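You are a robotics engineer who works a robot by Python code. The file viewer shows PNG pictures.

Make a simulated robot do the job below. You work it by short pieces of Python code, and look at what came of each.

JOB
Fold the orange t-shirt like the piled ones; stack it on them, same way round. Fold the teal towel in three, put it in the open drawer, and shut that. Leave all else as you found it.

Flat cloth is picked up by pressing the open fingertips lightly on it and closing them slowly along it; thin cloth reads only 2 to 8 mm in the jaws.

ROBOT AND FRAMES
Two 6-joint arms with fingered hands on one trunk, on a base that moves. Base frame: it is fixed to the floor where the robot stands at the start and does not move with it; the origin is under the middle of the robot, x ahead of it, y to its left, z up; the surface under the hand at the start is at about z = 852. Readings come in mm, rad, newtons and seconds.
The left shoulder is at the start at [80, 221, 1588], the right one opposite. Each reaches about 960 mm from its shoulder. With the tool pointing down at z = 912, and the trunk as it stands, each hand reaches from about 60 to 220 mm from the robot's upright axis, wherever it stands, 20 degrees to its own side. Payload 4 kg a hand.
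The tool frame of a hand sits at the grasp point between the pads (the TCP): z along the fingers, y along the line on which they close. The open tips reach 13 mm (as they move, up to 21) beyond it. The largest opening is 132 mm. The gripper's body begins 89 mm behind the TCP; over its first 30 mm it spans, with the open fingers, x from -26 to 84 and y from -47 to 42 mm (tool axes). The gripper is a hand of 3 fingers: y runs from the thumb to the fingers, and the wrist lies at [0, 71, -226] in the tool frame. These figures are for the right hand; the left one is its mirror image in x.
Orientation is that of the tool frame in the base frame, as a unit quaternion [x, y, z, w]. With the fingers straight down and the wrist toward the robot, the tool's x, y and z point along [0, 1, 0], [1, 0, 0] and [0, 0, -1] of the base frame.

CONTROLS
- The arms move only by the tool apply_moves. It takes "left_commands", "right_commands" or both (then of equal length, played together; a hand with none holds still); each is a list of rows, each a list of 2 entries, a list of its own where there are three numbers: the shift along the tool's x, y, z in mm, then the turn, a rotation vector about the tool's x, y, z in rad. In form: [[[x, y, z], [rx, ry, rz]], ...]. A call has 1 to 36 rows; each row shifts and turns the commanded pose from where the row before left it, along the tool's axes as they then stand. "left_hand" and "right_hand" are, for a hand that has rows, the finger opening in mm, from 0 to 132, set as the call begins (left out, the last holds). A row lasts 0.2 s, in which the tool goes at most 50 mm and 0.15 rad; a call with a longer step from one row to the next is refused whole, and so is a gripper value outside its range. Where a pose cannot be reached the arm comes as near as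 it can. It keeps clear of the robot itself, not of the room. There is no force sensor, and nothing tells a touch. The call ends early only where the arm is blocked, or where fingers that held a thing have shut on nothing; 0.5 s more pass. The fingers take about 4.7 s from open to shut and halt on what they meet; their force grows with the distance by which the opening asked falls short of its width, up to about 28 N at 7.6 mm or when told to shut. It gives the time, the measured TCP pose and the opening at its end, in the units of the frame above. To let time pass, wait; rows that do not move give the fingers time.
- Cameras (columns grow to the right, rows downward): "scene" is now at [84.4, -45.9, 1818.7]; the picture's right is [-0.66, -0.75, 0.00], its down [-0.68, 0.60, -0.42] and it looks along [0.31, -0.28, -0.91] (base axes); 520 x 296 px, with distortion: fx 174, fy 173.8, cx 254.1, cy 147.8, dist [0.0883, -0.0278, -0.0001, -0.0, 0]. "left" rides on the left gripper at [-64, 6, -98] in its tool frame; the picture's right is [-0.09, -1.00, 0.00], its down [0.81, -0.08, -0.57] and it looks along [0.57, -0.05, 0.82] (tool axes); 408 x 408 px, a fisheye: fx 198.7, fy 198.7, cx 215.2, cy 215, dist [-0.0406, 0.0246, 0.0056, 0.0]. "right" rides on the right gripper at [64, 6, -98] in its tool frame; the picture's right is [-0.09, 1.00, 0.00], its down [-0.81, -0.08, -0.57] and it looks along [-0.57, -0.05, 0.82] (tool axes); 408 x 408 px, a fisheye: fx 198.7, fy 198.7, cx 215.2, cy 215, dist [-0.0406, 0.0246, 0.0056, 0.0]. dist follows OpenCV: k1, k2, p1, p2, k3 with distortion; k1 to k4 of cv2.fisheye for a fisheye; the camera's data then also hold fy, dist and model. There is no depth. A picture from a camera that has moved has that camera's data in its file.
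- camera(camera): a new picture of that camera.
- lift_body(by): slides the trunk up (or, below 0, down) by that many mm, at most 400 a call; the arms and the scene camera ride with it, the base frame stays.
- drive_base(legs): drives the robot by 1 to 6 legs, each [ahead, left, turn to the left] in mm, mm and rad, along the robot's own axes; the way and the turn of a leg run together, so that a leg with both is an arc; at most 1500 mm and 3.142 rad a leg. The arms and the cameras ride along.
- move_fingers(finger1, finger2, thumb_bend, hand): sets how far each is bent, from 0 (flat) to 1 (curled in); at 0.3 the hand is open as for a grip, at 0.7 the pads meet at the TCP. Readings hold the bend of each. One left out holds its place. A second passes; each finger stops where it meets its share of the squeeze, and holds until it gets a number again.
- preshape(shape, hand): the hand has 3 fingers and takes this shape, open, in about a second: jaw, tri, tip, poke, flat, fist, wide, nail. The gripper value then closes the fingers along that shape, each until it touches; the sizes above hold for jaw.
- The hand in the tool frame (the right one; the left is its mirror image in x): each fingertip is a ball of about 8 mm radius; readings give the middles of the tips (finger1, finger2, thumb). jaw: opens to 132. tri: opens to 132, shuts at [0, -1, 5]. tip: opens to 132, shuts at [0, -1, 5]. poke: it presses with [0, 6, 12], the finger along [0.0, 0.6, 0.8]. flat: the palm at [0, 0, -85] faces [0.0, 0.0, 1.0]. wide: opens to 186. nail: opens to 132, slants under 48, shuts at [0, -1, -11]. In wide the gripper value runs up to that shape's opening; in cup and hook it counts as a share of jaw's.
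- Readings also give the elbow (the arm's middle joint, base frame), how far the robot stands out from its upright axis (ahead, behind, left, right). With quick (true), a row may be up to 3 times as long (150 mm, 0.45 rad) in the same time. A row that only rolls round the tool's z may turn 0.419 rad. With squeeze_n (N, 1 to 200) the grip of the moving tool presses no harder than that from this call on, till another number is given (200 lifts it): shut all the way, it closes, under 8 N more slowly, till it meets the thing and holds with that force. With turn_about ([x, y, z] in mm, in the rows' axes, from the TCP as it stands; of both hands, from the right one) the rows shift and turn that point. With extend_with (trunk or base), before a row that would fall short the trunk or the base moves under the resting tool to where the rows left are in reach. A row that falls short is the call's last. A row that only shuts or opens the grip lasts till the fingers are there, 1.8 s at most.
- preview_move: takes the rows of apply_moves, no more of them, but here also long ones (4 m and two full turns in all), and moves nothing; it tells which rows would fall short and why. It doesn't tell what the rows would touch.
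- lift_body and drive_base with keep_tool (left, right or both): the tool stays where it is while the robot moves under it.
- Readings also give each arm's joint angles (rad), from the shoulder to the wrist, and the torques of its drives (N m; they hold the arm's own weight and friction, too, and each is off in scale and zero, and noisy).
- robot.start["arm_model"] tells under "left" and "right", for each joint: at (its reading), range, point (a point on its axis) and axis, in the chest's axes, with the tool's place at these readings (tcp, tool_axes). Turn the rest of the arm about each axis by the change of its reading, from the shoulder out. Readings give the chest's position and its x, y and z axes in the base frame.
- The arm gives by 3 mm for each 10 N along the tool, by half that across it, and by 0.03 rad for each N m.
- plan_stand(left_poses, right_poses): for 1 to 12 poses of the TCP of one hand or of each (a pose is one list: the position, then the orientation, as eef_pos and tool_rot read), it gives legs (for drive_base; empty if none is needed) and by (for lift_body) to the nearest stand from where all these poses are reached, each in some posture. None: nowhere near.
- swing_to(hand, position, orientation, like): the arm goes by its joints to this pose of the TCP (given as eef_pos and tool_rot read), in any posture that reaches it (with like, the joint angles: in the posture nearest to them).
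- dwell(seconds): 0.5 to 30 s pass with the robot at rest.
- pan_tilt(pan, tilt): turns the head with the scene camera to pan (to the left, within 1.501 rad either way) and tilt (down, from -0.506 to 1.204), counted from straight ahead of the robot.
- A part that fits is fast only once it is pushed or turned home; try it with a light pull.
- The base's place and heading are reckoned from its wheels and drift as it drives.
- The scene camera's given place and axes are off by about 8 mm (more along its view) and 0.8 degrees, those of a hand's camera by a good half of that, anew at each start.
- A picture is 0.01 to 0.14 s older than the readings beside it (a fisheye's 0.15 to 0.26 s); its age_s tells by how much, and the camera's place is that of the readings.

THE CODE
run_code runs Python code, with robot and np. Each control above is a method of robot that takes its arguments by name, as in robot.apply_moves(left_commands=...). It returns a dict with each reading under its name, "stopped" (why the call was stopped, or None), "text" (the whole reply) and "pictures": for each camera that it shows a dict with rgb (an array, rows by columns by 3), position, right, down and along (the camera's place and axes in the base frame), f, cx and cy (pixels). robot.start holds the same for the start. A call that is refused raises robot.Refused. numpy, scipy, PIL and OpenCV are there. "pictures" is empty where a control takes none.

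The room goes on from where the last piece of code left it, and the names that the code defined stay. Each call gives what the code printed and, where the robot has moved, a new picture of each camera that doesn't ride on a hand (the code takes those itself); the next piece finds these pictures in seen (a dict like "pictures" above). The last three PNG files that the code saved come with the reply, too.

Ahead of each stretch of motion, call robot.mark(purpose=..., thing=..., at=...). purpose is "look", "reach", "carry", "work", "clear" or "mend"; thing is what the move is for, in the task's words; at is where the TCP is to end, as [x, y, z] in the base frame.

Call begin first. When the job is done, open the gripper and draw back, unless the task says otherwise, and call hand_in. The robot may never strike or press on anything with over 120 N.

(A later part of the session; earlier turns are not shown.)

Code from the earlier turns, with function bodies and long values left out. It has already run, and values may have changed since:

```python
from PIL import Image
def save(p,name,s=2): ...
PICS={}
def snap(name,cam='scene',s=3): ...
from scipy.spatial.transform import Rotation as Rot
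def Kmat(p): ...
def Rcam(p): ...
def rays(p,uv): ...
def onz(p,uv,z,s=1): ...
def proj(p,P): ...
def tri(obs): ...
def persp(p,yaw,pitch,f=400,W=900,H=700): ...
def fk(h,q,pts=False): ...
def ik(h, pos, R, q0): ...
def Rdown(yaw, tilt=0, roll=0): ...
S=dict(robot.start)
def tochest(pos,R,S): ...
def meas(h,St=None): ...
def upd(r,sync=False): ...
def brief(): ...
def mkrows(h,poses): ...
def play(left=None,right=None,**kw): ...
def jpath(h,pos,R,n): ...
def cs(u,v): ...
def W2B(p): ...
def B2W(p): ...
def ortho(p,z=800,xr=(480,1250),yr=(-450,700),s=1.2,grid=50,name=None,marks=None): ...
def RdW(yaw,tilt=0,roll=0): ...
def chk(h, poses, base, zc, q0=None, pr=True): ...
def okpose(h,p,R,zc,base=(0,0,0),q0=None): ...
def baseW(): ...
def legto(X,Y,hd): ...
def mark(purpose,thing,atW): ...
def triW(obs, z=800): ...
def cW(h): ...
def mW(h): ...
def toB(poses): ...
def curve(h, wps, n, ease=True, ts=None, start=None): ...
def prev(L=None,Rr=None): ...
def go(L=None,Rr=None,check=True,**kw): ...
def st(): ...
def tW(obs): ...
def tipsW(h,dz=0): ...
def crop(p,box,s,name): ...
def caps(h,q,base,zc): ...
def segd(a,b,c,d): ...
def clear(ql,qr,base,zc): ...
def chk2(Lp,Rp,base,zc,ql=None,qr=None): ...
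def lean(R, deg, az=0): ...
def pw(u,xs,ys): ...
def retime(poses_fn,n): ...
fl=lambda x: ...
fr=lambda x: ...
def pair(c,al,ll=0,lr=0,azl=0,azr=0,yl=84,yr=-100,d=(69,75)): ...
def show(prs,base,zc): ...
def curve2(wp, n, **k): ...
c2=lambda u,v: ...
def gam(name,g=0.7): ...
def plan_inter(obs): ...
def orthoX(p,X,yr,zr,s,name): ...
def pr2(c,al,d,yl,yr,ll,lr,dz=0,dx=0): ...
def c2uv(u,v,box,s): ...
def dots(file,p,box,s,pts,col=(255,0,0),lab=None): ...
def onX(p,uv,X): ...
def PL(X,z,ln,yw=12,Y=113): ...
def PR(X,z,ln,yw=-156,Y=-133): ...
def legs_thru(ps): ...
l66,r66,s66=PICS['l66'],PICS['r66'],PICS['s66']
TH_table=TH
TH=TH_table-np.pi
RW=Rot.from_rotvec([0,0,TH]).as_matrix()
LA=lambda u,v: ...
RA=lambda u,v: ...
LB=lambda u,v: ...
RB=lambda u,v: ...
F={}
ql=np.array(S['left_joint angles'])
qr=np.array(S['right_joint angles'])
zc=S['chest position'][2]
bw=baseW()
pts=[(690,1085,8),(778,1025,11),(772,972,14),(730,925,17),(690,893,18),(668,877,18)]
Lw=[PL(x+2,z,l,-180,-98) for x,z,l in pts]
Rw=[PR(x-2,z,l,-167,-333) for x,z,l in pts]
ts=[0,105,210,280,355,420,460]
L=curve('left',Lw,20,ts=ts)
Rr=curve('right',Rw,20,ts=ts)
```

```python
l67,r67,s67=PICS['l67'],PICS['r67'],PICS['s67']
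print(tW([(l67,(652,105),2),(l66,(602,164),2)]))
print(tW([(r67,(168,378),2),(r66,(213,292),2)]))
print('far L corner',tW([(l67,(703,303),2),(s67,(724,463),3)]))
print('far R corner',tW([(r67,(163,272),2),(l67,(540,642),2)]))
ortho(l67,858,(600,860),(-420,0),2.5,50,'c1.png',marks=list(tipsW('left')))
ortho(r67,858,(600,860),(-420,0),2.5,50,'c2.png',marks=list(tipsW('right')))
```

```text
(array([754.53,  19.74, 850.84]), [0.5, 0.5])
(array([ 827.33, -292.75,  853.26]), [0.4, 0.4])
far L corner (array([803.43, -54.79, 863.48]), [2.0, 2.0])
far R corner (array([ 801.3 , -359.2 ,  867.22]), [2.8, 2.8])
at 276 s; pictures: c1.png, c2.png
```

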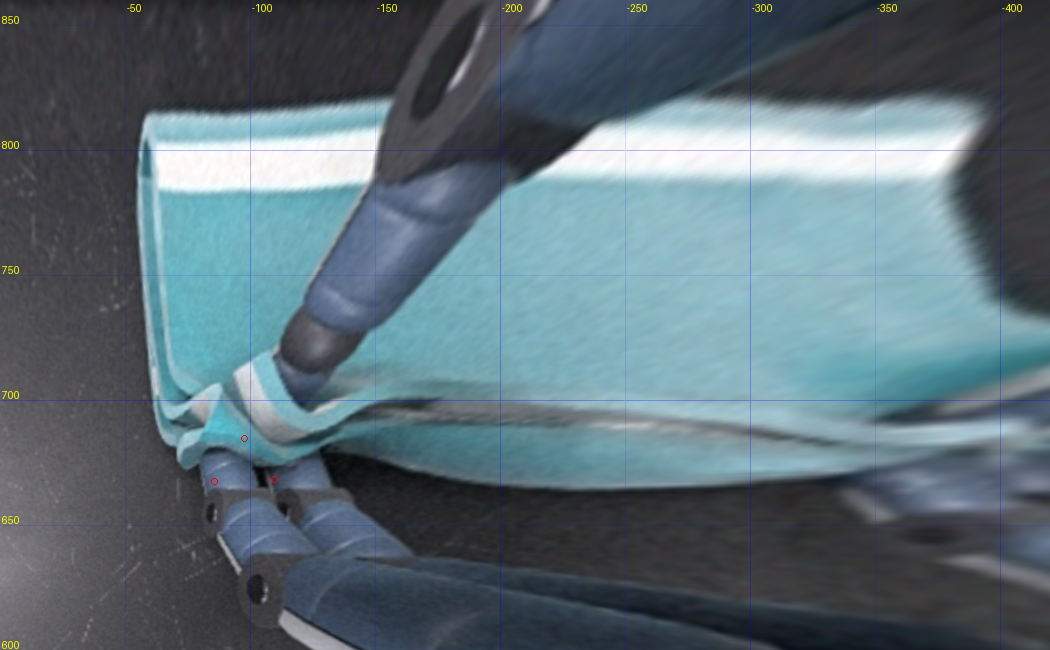

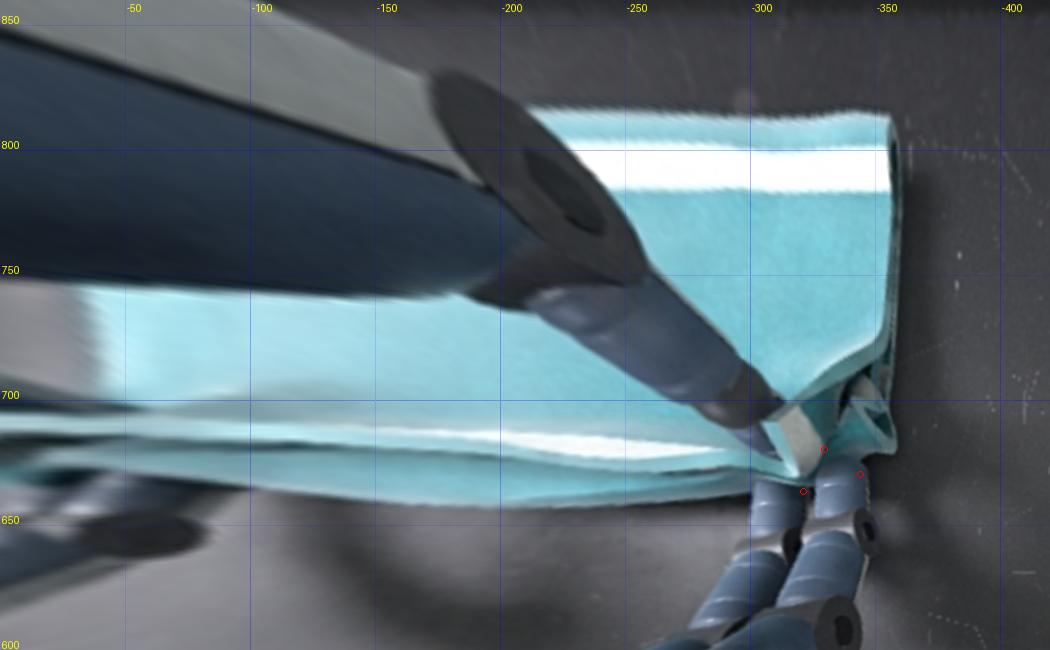

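```python
seq=[(1,877,17),(4,877.5,16),(8,878,14),(13,879,12),(19,880,10),(26,881,9),(32,883,8),(37,888,8),(41,900,8),(44,922,8),(47,950,8),(52,972,8)]
L=[PL(670-x,z,l,-180,-98) for x,z,l in seq]
Rr=[PR(666-x*0.95,z,l,-167,-333) for x,z,l in seq]
mark('clear','teal towel',Rr[-1][0])
go(L,Rr,left_hand=48,right_hand=48); st()
snap('l68','left',2); snap('s68','scene',3); snap('r68','right',2)
```

```text
preview [(28.2, 0.035), (28.1, 0.035)] every row is in reach
left W [617.47 -98.04 971.7 ] err [-0.53 -0.04 -0.3 ] roterr 0.003 w 49.4 tips [[-12.1, 31.0, 5.2], [12.5, 32.0, 5.5], [0.0, -33.5, 3.3]] tip z [954.32 953.86 965.02] 
   q [-0.56 -0.05  1.67 -0.53 -0.94 -2.4 ] tq [-0.16  6.75  5.92 -0.13  0.31 -0.19]
right W [ 615.99 -333.04  971.8 ] err [-0.61 -0.04 -0.2 ] roterr 0.002 w 49.0 tips [[11.9, 32.1, 5.0], [-11.4, 32.7, 5.5], [-0.4, -32.4, 3.8]] tip z [954.86 953.59 964.41] 
   q [-0.   -0.18  1.8   0.23 -0.81  2.79] tq [-1.31  5.48  7.34  0.03  0.47  0.11]
t 278.6 base [ 126.49 -120.68   -1.6 ] chest z 1583.6 stopped None
at 279 s; pictures: scene, l68.png, s68.png, r68.png
```

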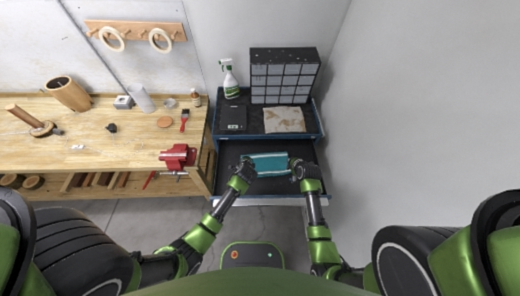

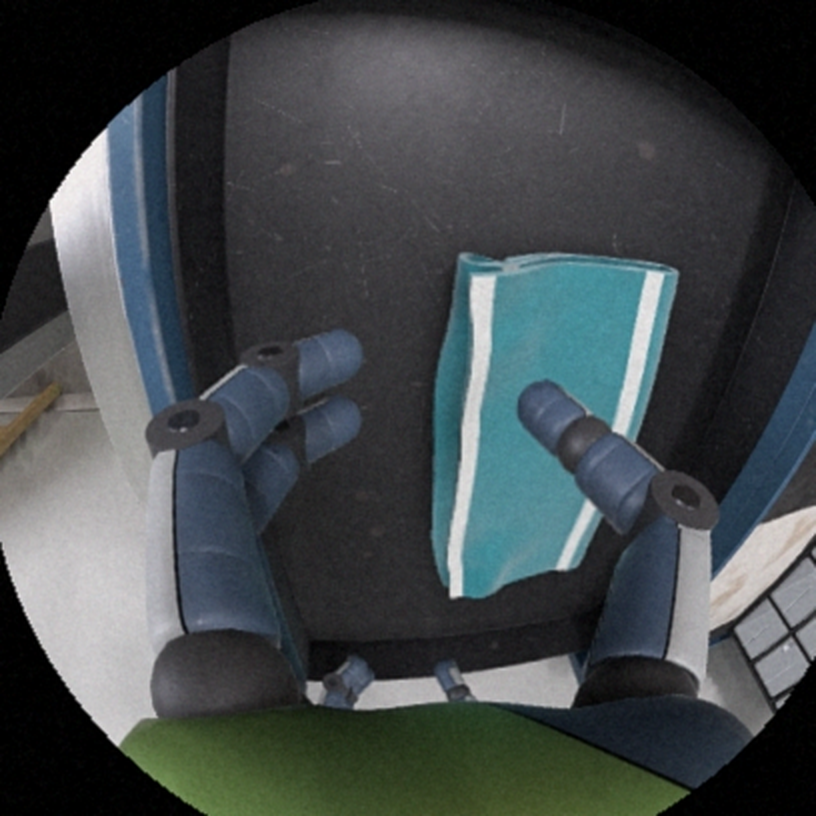

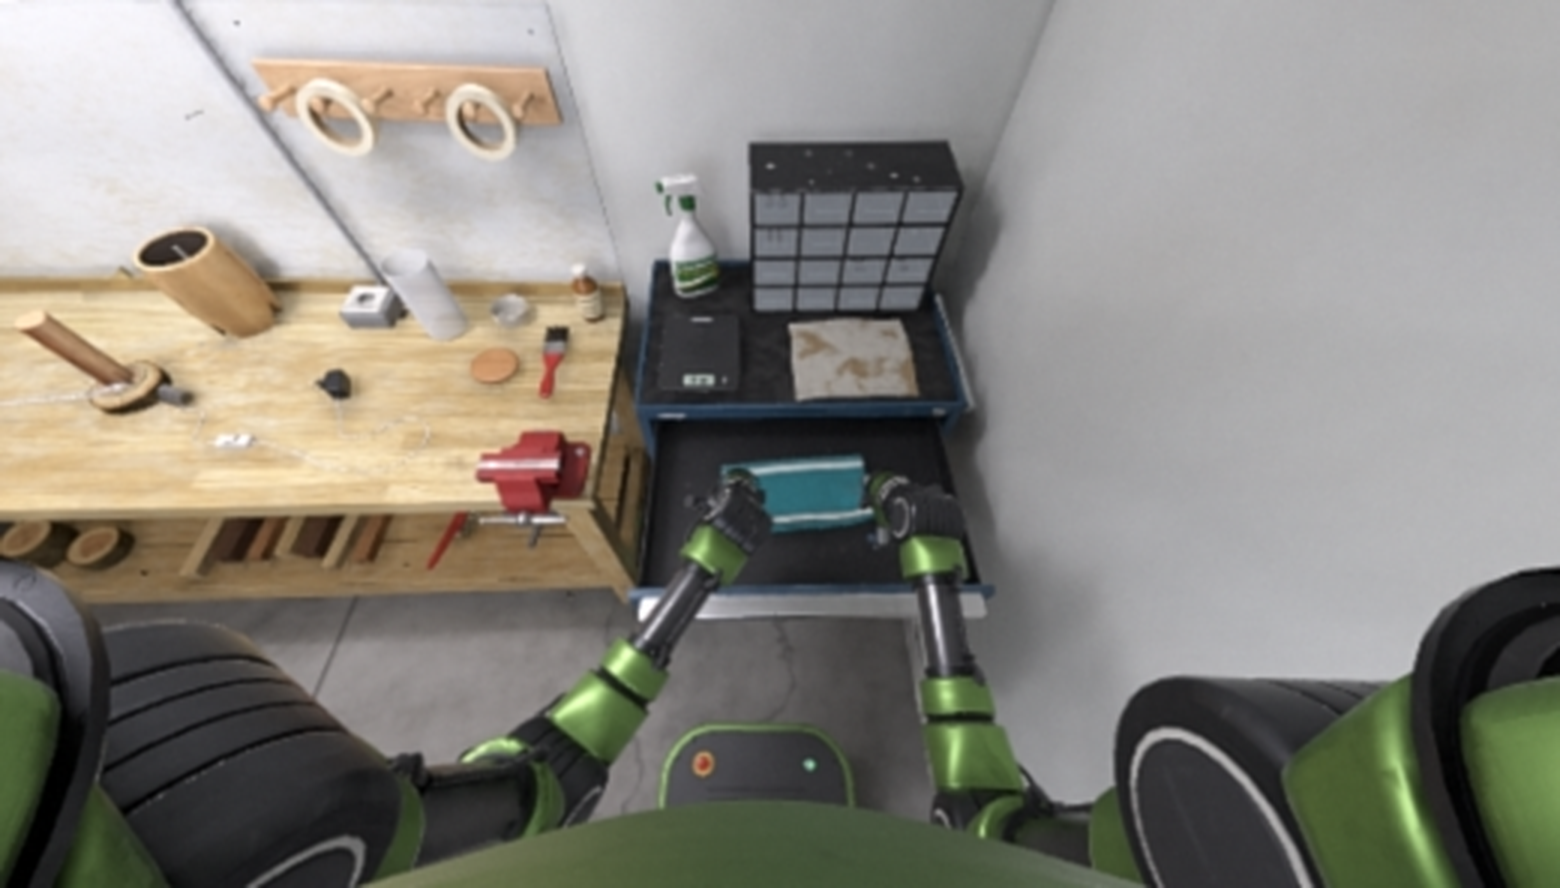

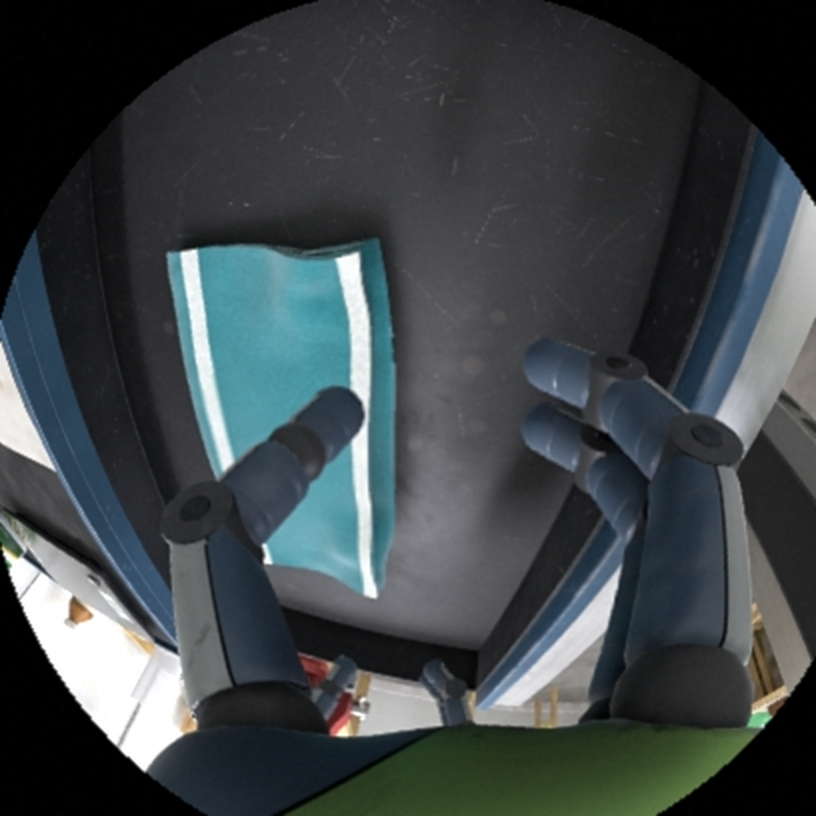

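```python
l68,r68,s68=PICS['l68'],PICS['r68'],PICS['s68']
ortho(l68,862,(600,860),(-420,0),2.5,50,'c1.png')
ortho(r68,862,(600,860),(-420,0),2.5,50,'c2.png')
print('hem R',tW([(l68,(450,598),2),(r68,(361,252),2)]))
print('hem L',tW([(l68,(470,275),2),(r68,(377,598),2)]))
print('far R',tW([(l68,(578,569),2),(r68,(167,253),2)]))
print('stripe L',tW([(l68,(655,270),2),(r68,(268,563),2)]))
crop(l68,(205,115,350,175),8,'c3.png')
```

```text
hem R (array([ 670.46, -360.53,  879.97]), [3.4, 3.4])
hem L (array([643.32, -73.49, 886.75]), [1.9, 1.9])
far R (array([ 811.42, -353.77,  867.92]), [2.5, 2.5])
stripe L (array([762.87, -54.84, 870.63]), [1.9, 1.9])
at 279 s; pictures: c1.png, c2.png, c3.png
```

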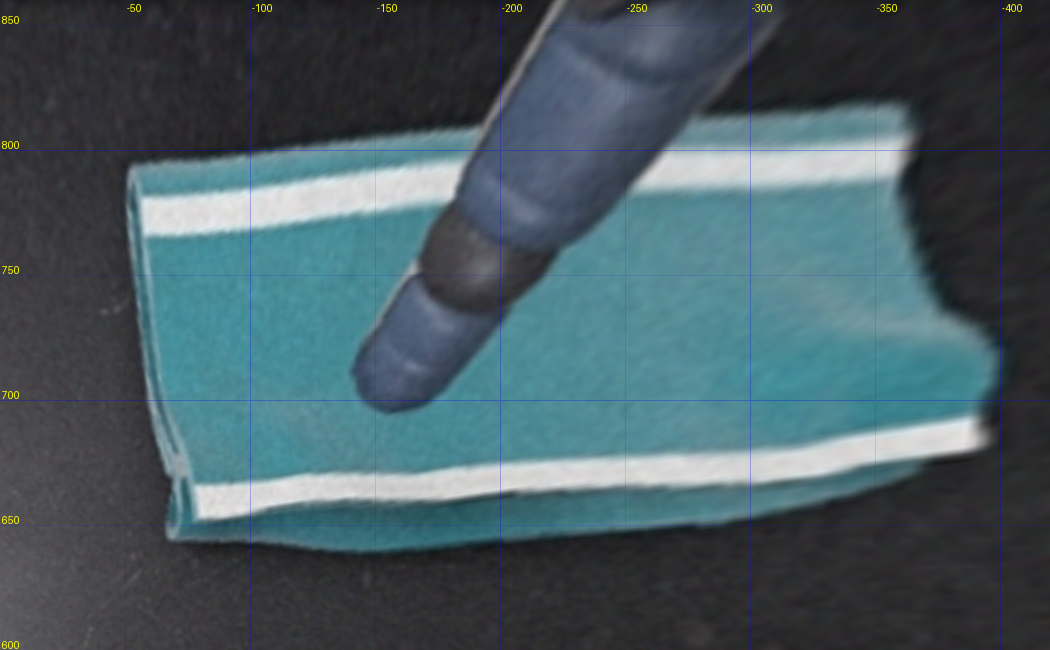

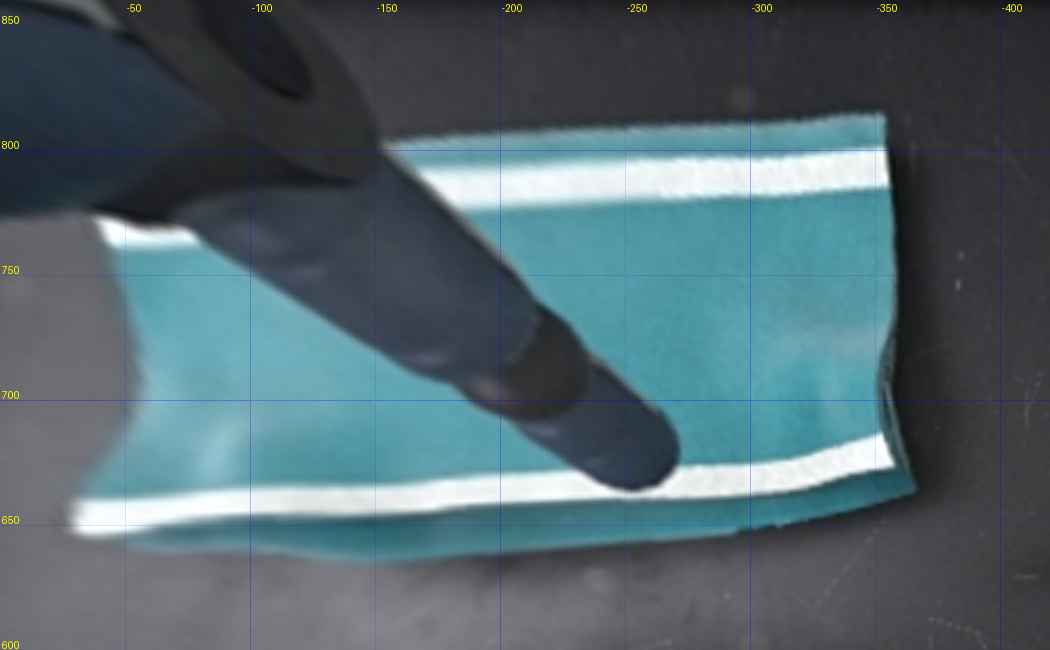

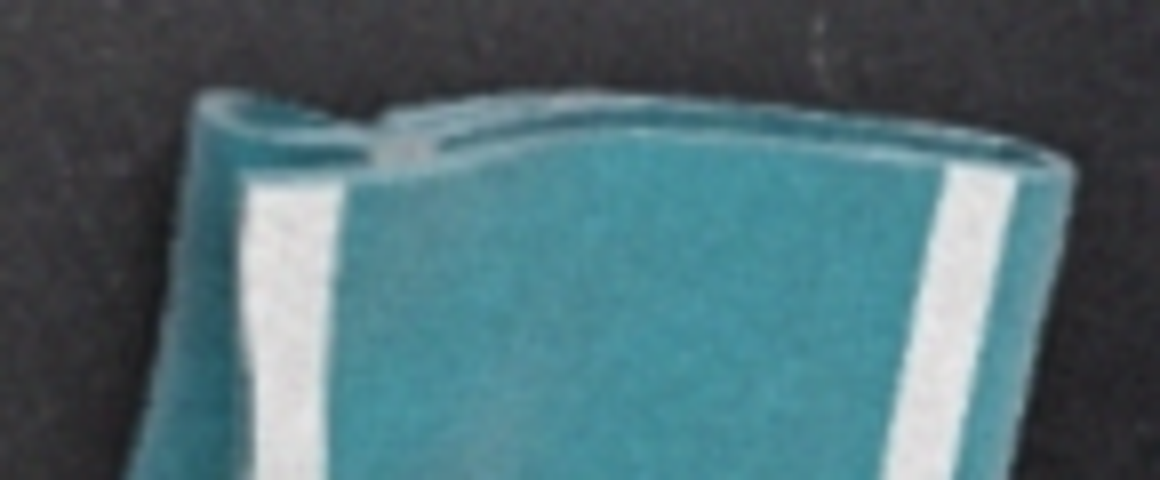

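```python
print('cab top front L',tW([(s68,(637,403),3),(PICS['s3'],(820,363),3)]))
for z in (950,960,970): print(z,np.round(B2W(onz(s68,(637,403),z,3)[0])),np.round(B2W(onz(s68,(963,401),z,3)[0])))
for nm,p_ in (('l66',l66),('r66',r66),('l68',l68),('r68',r68)):
    pass
a=orthoX(l68,880,(-560,160),(820,1000),1.6,'c1.png'); gam('c1.png',0.6)
a=orthoX(l66,880,(-560,160),(820,1000),1.6,'c2.png'); gam('c2.png',0.6)
a=orthoX(s68,880,(-560,160),(820,1000),1.6,'c3.png'); gam('c3.png',0.6)
ims=[Image.open(f) for f in ('c1.png','c2.png','c3.png')]
im=Image.new('RGB',(ims[0].width,sum(i.height for i in ims))); y=0
for i in ims: im.paste(i,(0,y)); y+=i.height
im.save('c1.png')
save(PICS['l0'],'c2.png',2); save(PICS['r3'],'c3.png',2)
```

```text
cab top front L (array([1018.41,  165.79,  796.1 ]), [1.9, 1.9])
950 [903. 124. 950.] [ 890. -553.  950.]
960 [895. 121. 960.] [ 882. -548.  960.]
970 [888. 118. 970.] [ 875. -543.  970.]
at 279 s; pictures: c1.png, c2.png, c3.png
```

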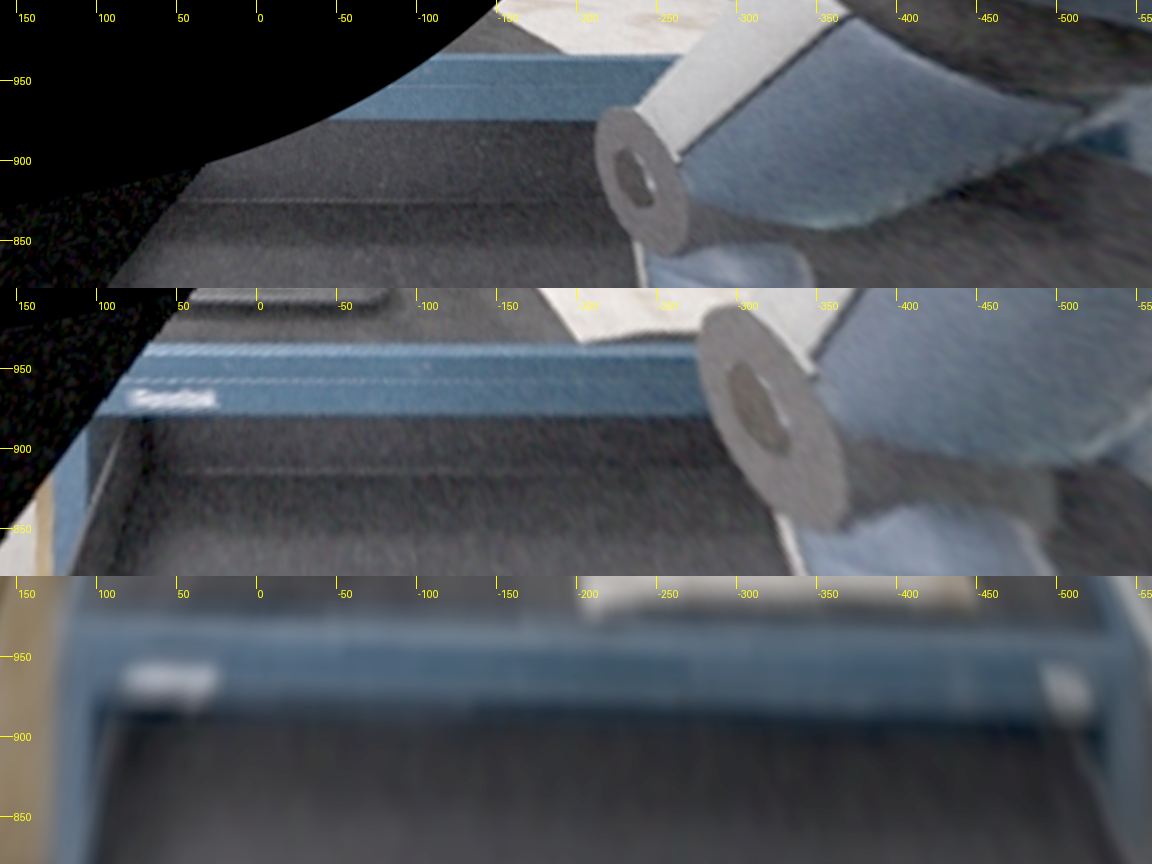

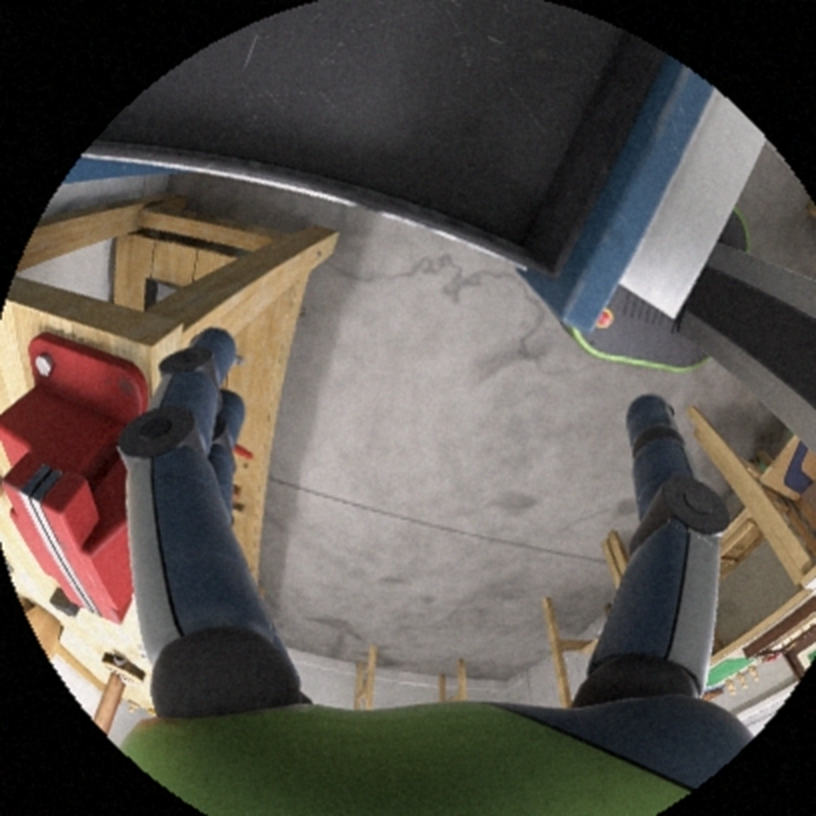

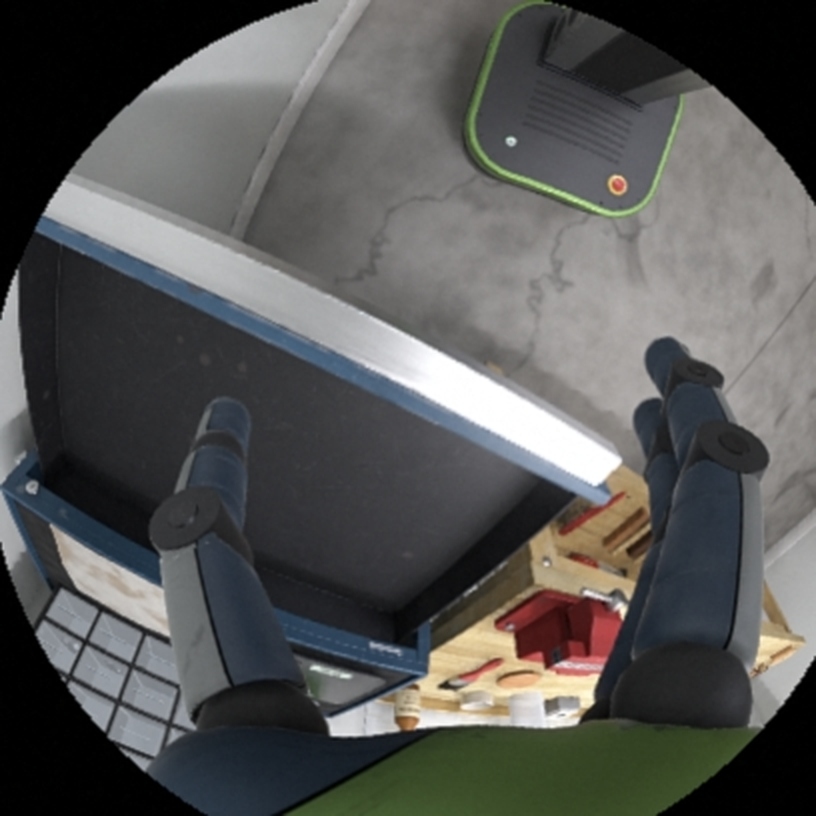

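```python
Lw=[PL(636,925,2,-180,-90),PL(640,893,0,-180,-88),PL(638,877,0,-180,-88)]
Rw=[PR(668,928,2,-167,-341),PR(680,893,0,-167,-343),PR(678,877,0,-167,-343)]
L=curve('left',Lw,8,ts=[0,55,100,135]); Rr=curve('right',Rw,8,ts=[0,55,100,135])
L+=[L[-1]]+curve('left',[PL(636,910,0,-180,-88),PL(615,972,2,-180,-85)],5,start=L[-1])
Rr+=[Rr[-1]]+curve('right',[PR(675,910,0,-167,-343),PR(640,972,3,-160,-338)],5,start=Rr[-1])
mark('work','teal towel',(678,-343,877))
go(L,Rr); st()
snap('l69','left',2); snap('r69','right',2)
l69,r69=PICS['l69'],PICS['r69']
ortho(l69,864,(600,860),(-420,0),2.5,50,'c1.png')
ortho(r69,864,(600,860),(-420,0),2.5,50,'c2.png')
a=Image.open('c1.png'); b=Image.open('c2.png'); im=Image.new('RGB',(a.width,a.height*2)); im.paste(a,(0,0)); im.paste(b,(0,a.height)); im.save('c3.png')
save(l69,'c1.png',2); save(r69,'c2.png',2)
```

```text
preview [(24.2, 0.036), (25.3, 0.048)] every row is in reach
left W [614.78 -84.84 971.4 ] err [-0.22  0.16 -0.6 ] roterr 0.003 w 49.4 tips [[-12.1, 31.0, 5.2], [12.5, 32.0, 5.5], [0.0, -33.5, 3.3]] tip z [957.05 956.71 961.35] 
   q [-0.5  -0.03  1.68 -0.41 -1.02 -2.52] tq [ 0.01  7.25  5.79 -0.06  0.26 -0.17]
right W [ 640.45 -338.13  971.7 ] err [ 0.45 -0.13 -0.3 ] roterr 0.003 w 49.0 tips [[11.9, 32.1, 5.0], [-11.4, 32.7, 5.5], [-0.4, -32.4, 3.8]] tip z [957.33 956.41 961.49] 
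   q [ 0.03 -0.06  1.7   0.32 -0.96  2.63] tq [-0.84  8.46  7.02  0.17  0.32  0.03]
t 281.9 base [ 126.49 -120.68   -1.6 ] chest z 1583.6 stopped None
at 282 s; pictures: scene, c3.png, c1.png, c2.png
```

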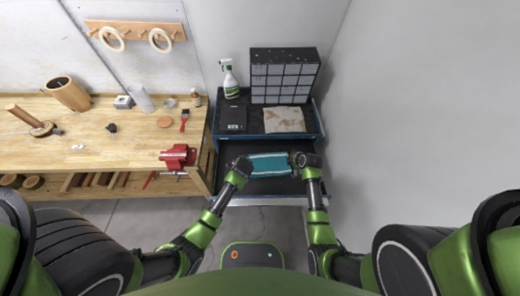

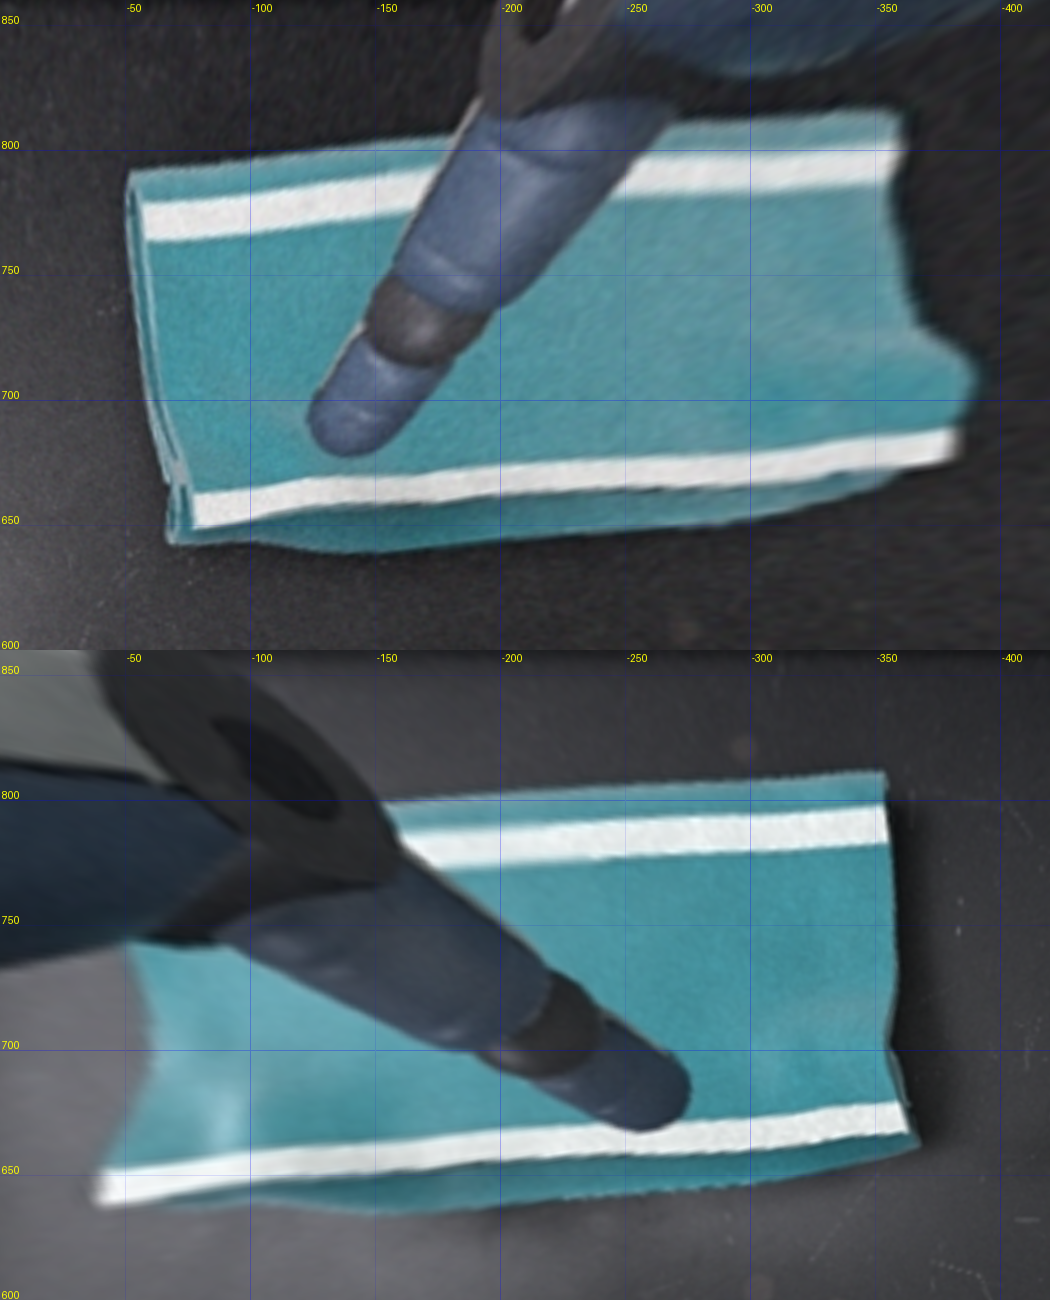

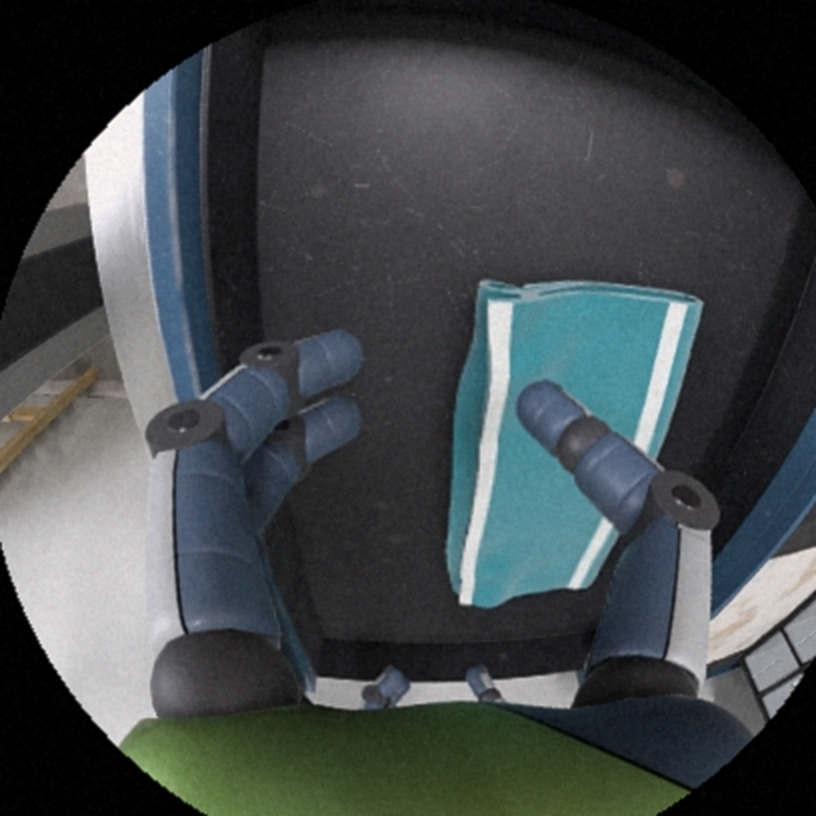

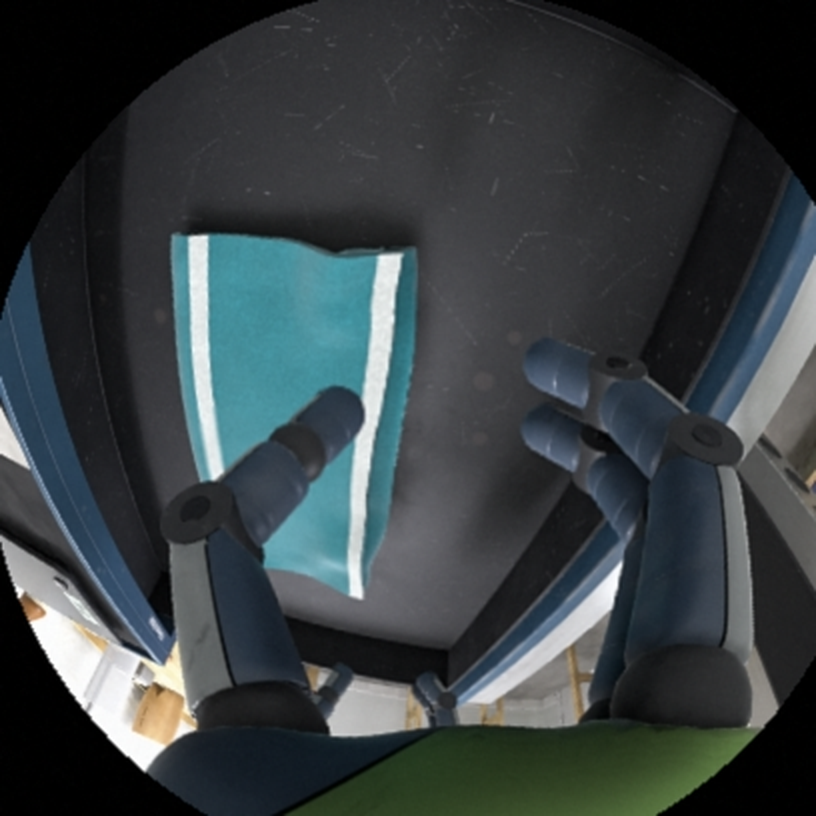

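```python
Lw=[PL(660,925,3,-180,-87),PL(676.5,890,3.5,-180,-88),PL(676.5,870,3.5,-180,-88)]
Rw=[PR(685,925,3,-165,-334),PR(702,890,3,-167,-332),PR(702,870,3,-167,-332)]
L=curve('left',Lw,9,ts=[0,65,110,150]); Rr=curve('right',Rw,9,ts=[0,65,110,150])
mark('mend','teal towel',Rr[-1][0])
go(L,Rr,left_hand=35,right_hand=50); st()
snap('l70','left',2); snap('r70','right',2)
```

```text
preview [(19.8, 0.005), (20.0, 0.027)] every row is in reach
left W [676.21 -87.82 874.2 ] err [-0.29  0.18  4.2 ] roterr 0.004 w 35.3 tips [[-12.3, 24.4, 4.5], [11.7, 25.5, 5.0], [-0.4, -26.4, 4.0]] tip z [860.31 859.7  863.75] 
   q [-0.43  0.18  1.13 -0.52 -0.67 -2.38] tq [-0.02  8.31  2.03  0.38  0.19 -0.04]
right W [ 702.64 -331.86  874.3 ] err [0.64 0.14 4.3 ] roterr 0.005 w 50.6 tips [[11.5, 32.8, 5.6], [-11.4, 32.7, 5.5], [-0.2, -33.5, 4.2]] tip z [859.29 859.04 863.73] 
   q [-0.01  0.17  1.15  0.27 -0.59  2.73] tq [-1.07  8.65  3.14 -0.22  0.23  0.  ]
t 284.4 base [ 126.46 -120.58   -1.6 ] chest z 1583.8 stopped None
at 284 s; pictures: scene, l70.png, r70.png
```

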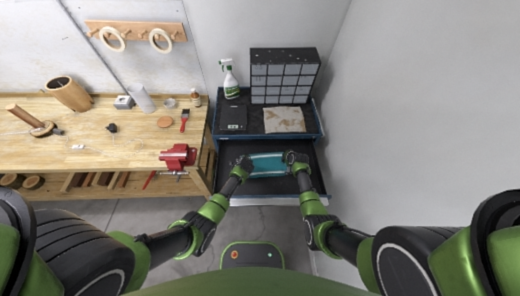

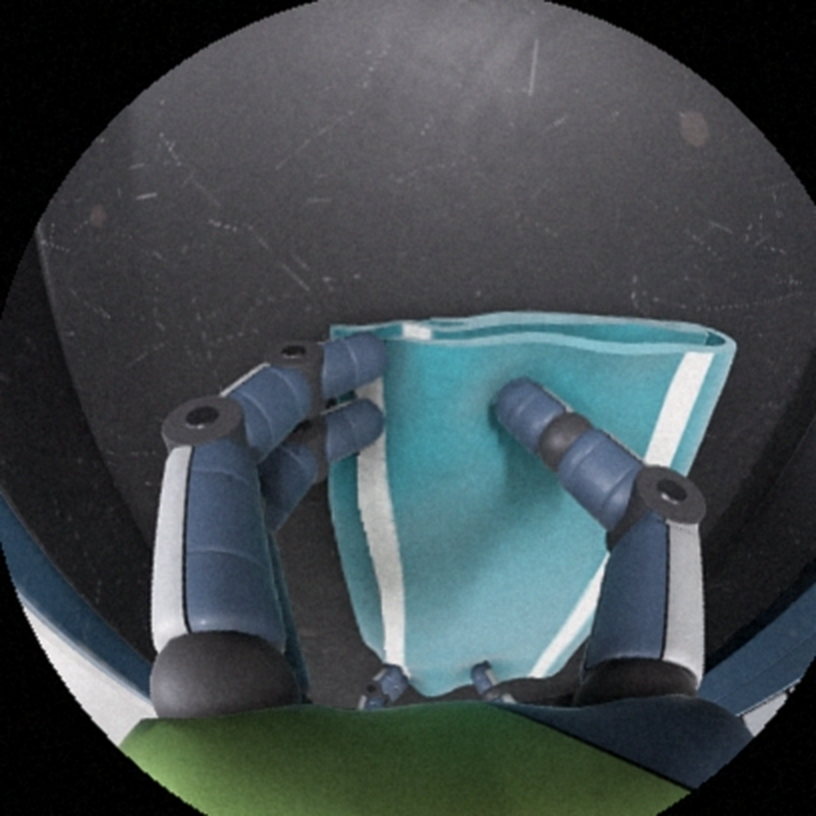

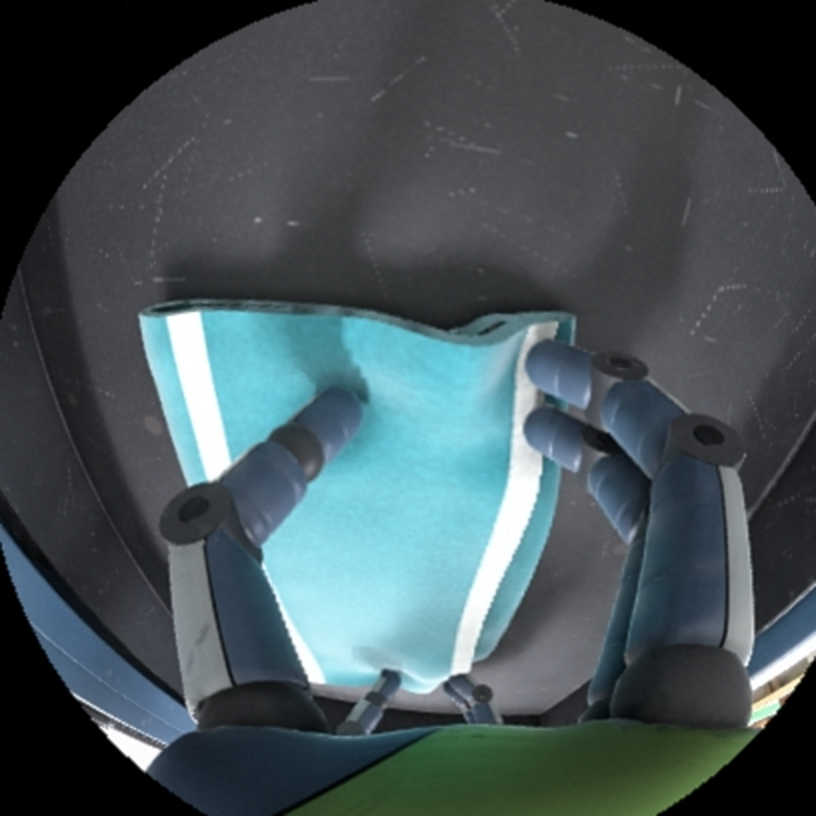

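```python
sq=[(1.5,871.5),(3.5,872),(5.5,872),(6,872.5),(6,878),(6,892),(7,915),(12,942),(24,964),(42,975)]
L=[PL(676.5-x,z,3.5,-180,-88) for x,z in sq]
Rr=[PR(702-x,z,3,-167,-332) for x,z in sq]
mark('mend','teal towel',Rr[-1][0])
go(L,Rr,left_hand=47,right_hand=62); st()
snap('l71','left',2); snap('r71','right',2)
l71,r71=PICS['l71'],PICS['r71']
ortho(l71,866,(600,860),(-420,0),2.5,50,'c1.png')
ortho(r71,866,(600,860),(-420,0),2.5,50,'c2.png')
a=Image.open('c1.png'); b=Image.open('c2.png'); im=Image.new('RGB',(a.width,a.height*2)); im.paste(a,(0,0)); im.paste(b,(0,a.height)); im.save('c3.png')
save(l71,'c1.png',2); save(r71,'c2.png',2)
```

```text
preview [(27.5, 0.0), (27.5, 0.0)] every row is in reach
left W [634.43 -87.98 975.3 ] err [-0.07  0.02  0.3 ] roterr 0.004 w 23.6 tips [[-12.8, 19.2, 5.7], [12.5, 18.1, 4.8], [0.6, -21.2, 4.1]] tip z [960.51 961.39 964.47] 
   q [-0.48  0.01  1.64 -0.41 -1.   -2.52] tq [ 0.75  9.16  5.63 -0.08  0.34 -0.23]
right W [ 659.75 -331.84  974.8 ] err [-0.25  0.16 -0.2 ] roterr 0.006 w 61.7 tips [[11.6, 39.4, 5.3], [-12.0, 39.2, 4.8], [0.4, -40.1, 4.0]] tip z [959.61 959.74 964.94] 
   q [-0.01 -0.02  1.67  0.19 -0.92  2.84] tq [-1.17  9.39  7.01 -0.02  0.37  0.12]
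t 287.0 base [ 126.49 -120.68   -1.6 ] chest z 1583.6 stopped None
at 288 s; pictures: scene, c3.png, c1.png, c2.png
```

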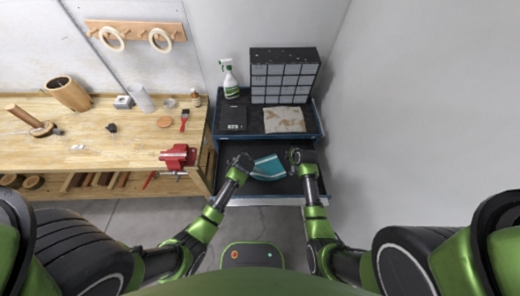

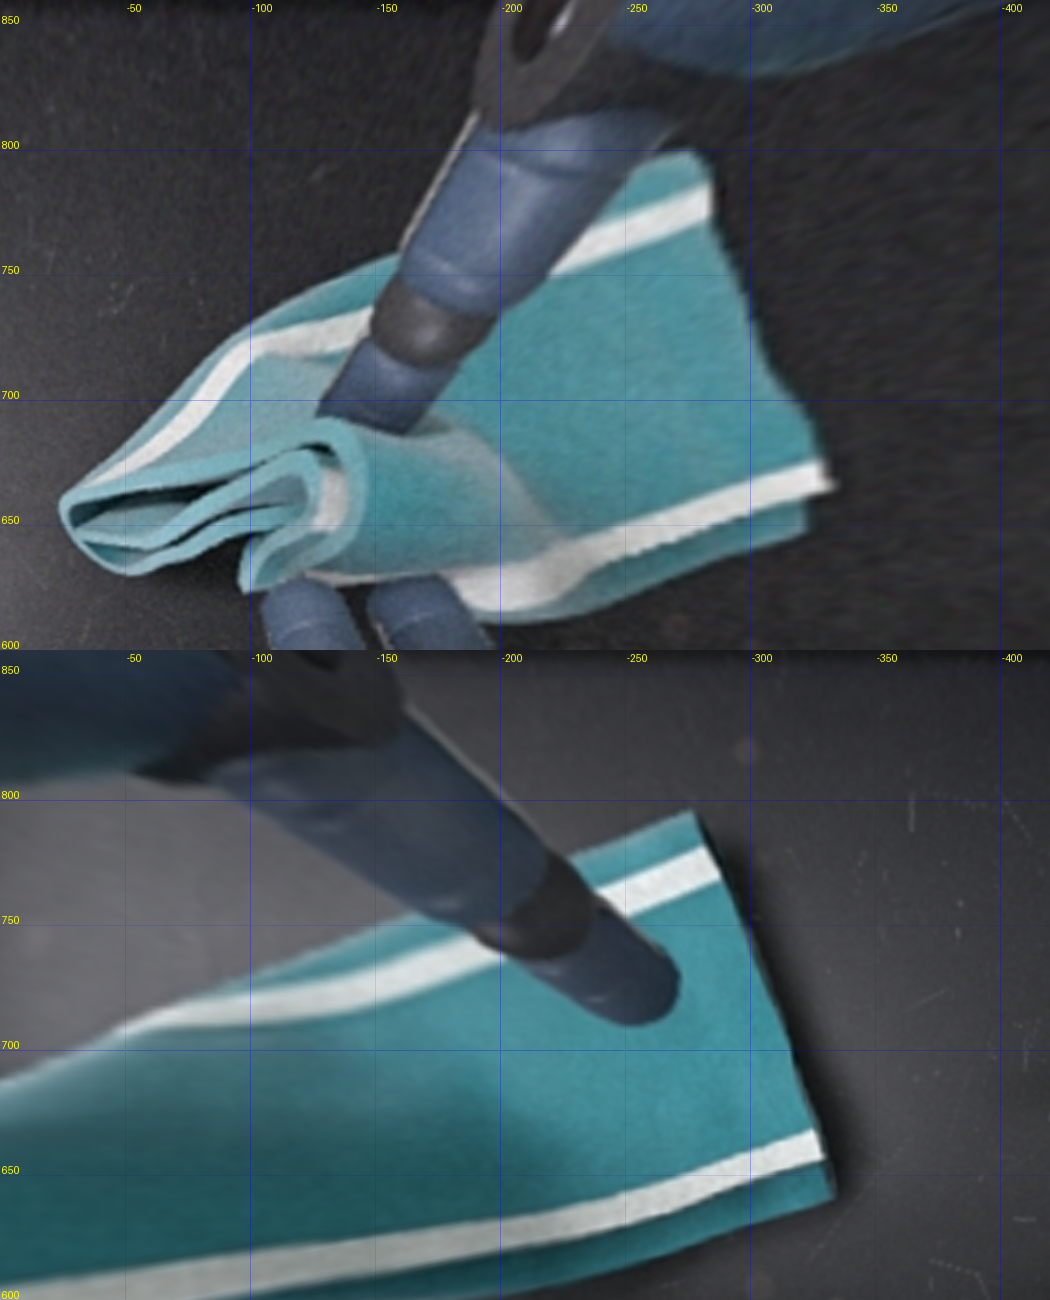

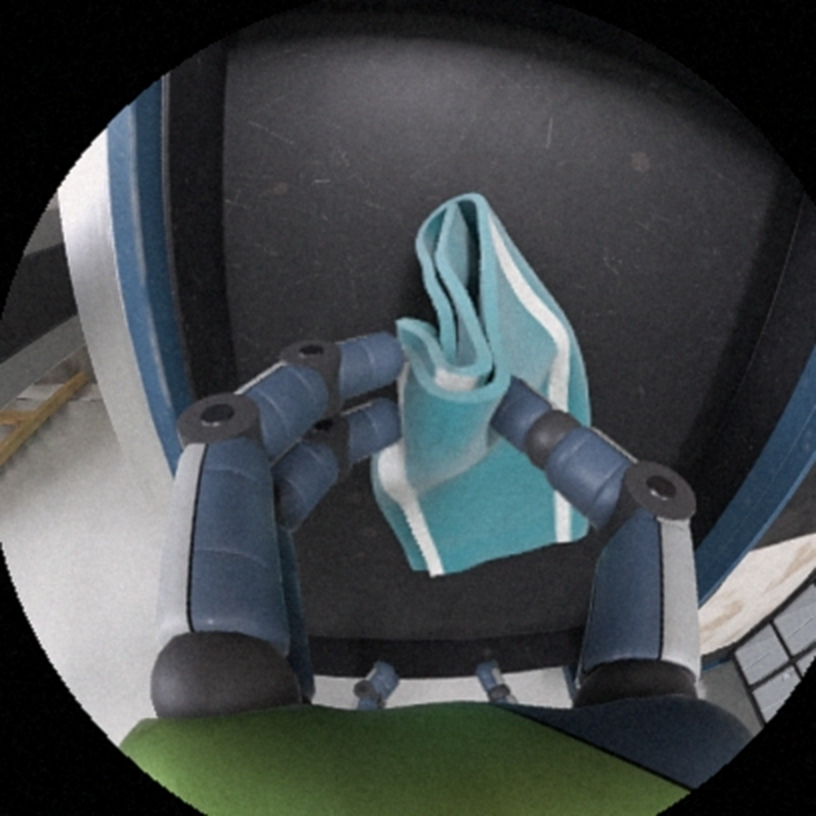

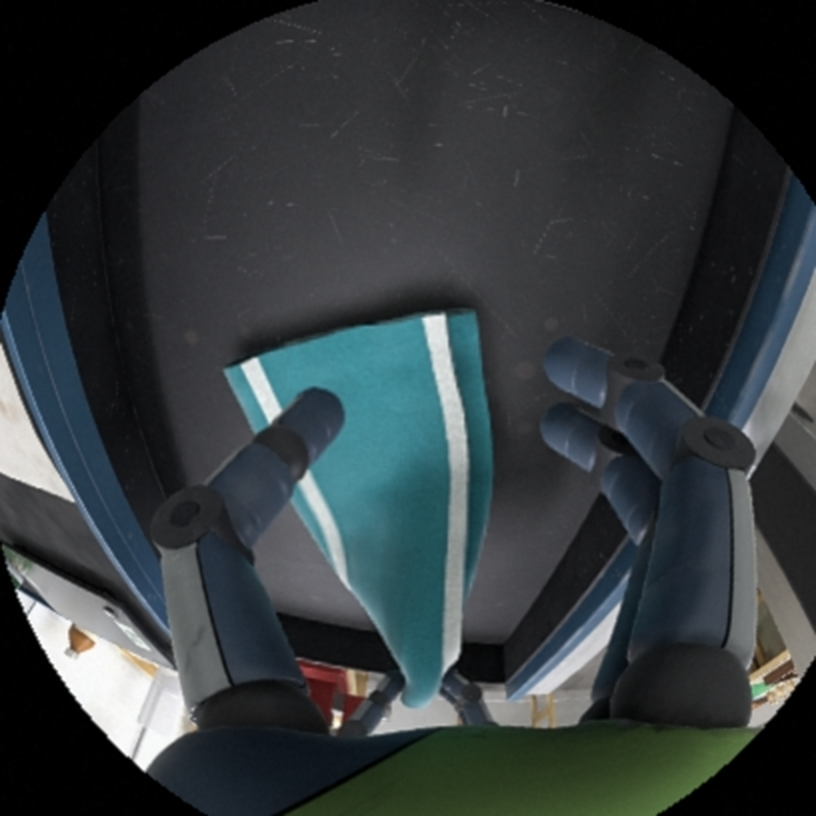

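```python
print(S['left_bend'],S['left_shape'])
Lw=[PL(715,985,6,-180,-62),PL(772,975,10,-180,-45),PL(752,935,13,-180,-33),PL(715,900,13,-180,-24),PL(690,882,10,-180,-20)]
L=curve('left',Lw,16,ts=[0,85,150,200,255,290])
mark('mend','teal towel',L[-1][0])
go(L,None); st()
snap('l72','left',2); snap('r72','right',2)
l72,r72=PICS['l72'],PICS['r72']
ortho(l72,866,(580,860),(-380,60),2.2,50,'c1.png',marks=list(tipsW('left')))
ortho(r72,866,(580,860),(-380,60),2.2,50,'c2.png')
a=Image.open('c1.png'); b=Image.open('c2.png'); im=Image.new('RGB',(a.width,a.height*2)); im.paste(a,(0,0)); im.paste(b,(0,a.height)); im.save('c3.png')
save(l72,'c1.png',2); save(r72,'c2.png',2)
```

```text
[0.63, 0.64, 0.62] jaw
preview [(25.9, 0.024)] every row is in reach
left W [690.31 -19.74 882.1 ] err [0.31 0.26 0.1 ] roterr 0.003 w 23.5 tips [[-12.8, 19.2, 5.7], [12.5, 18.1, 4.8], [0.6, -21.2, 4.1]] tip z [865.12 866.16 873.81] 
   q [-0.29  0.07  1.26 -0.5  -0.53 -2.5 ] tq [ 0.54  8.92  4.6  -0.06  0.25 -0.26]
right W [ 659.72 -332.06  975.1 ] err [-0.28 -0.06  0.1 ] roterr 0.006 w 61.7 tips [[11.6, 39.4, 5.3], [-12.0, 39.2, 4.8], [0.4, -40.1, 4.0]] tip z [960.02 960.14 965.12] 
   q [-0.01 -0.02  1.67  0.19 -0.92  2.83] tq [-0.9   8.79  7.21  0.    0.52  0.06]
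t 291.4 base [ 126.49 -120.68   -1.6 ] chest z 1583.6 stopped None
at 291 s; pictures: scene, c3.png, c1.png, c2.png
```

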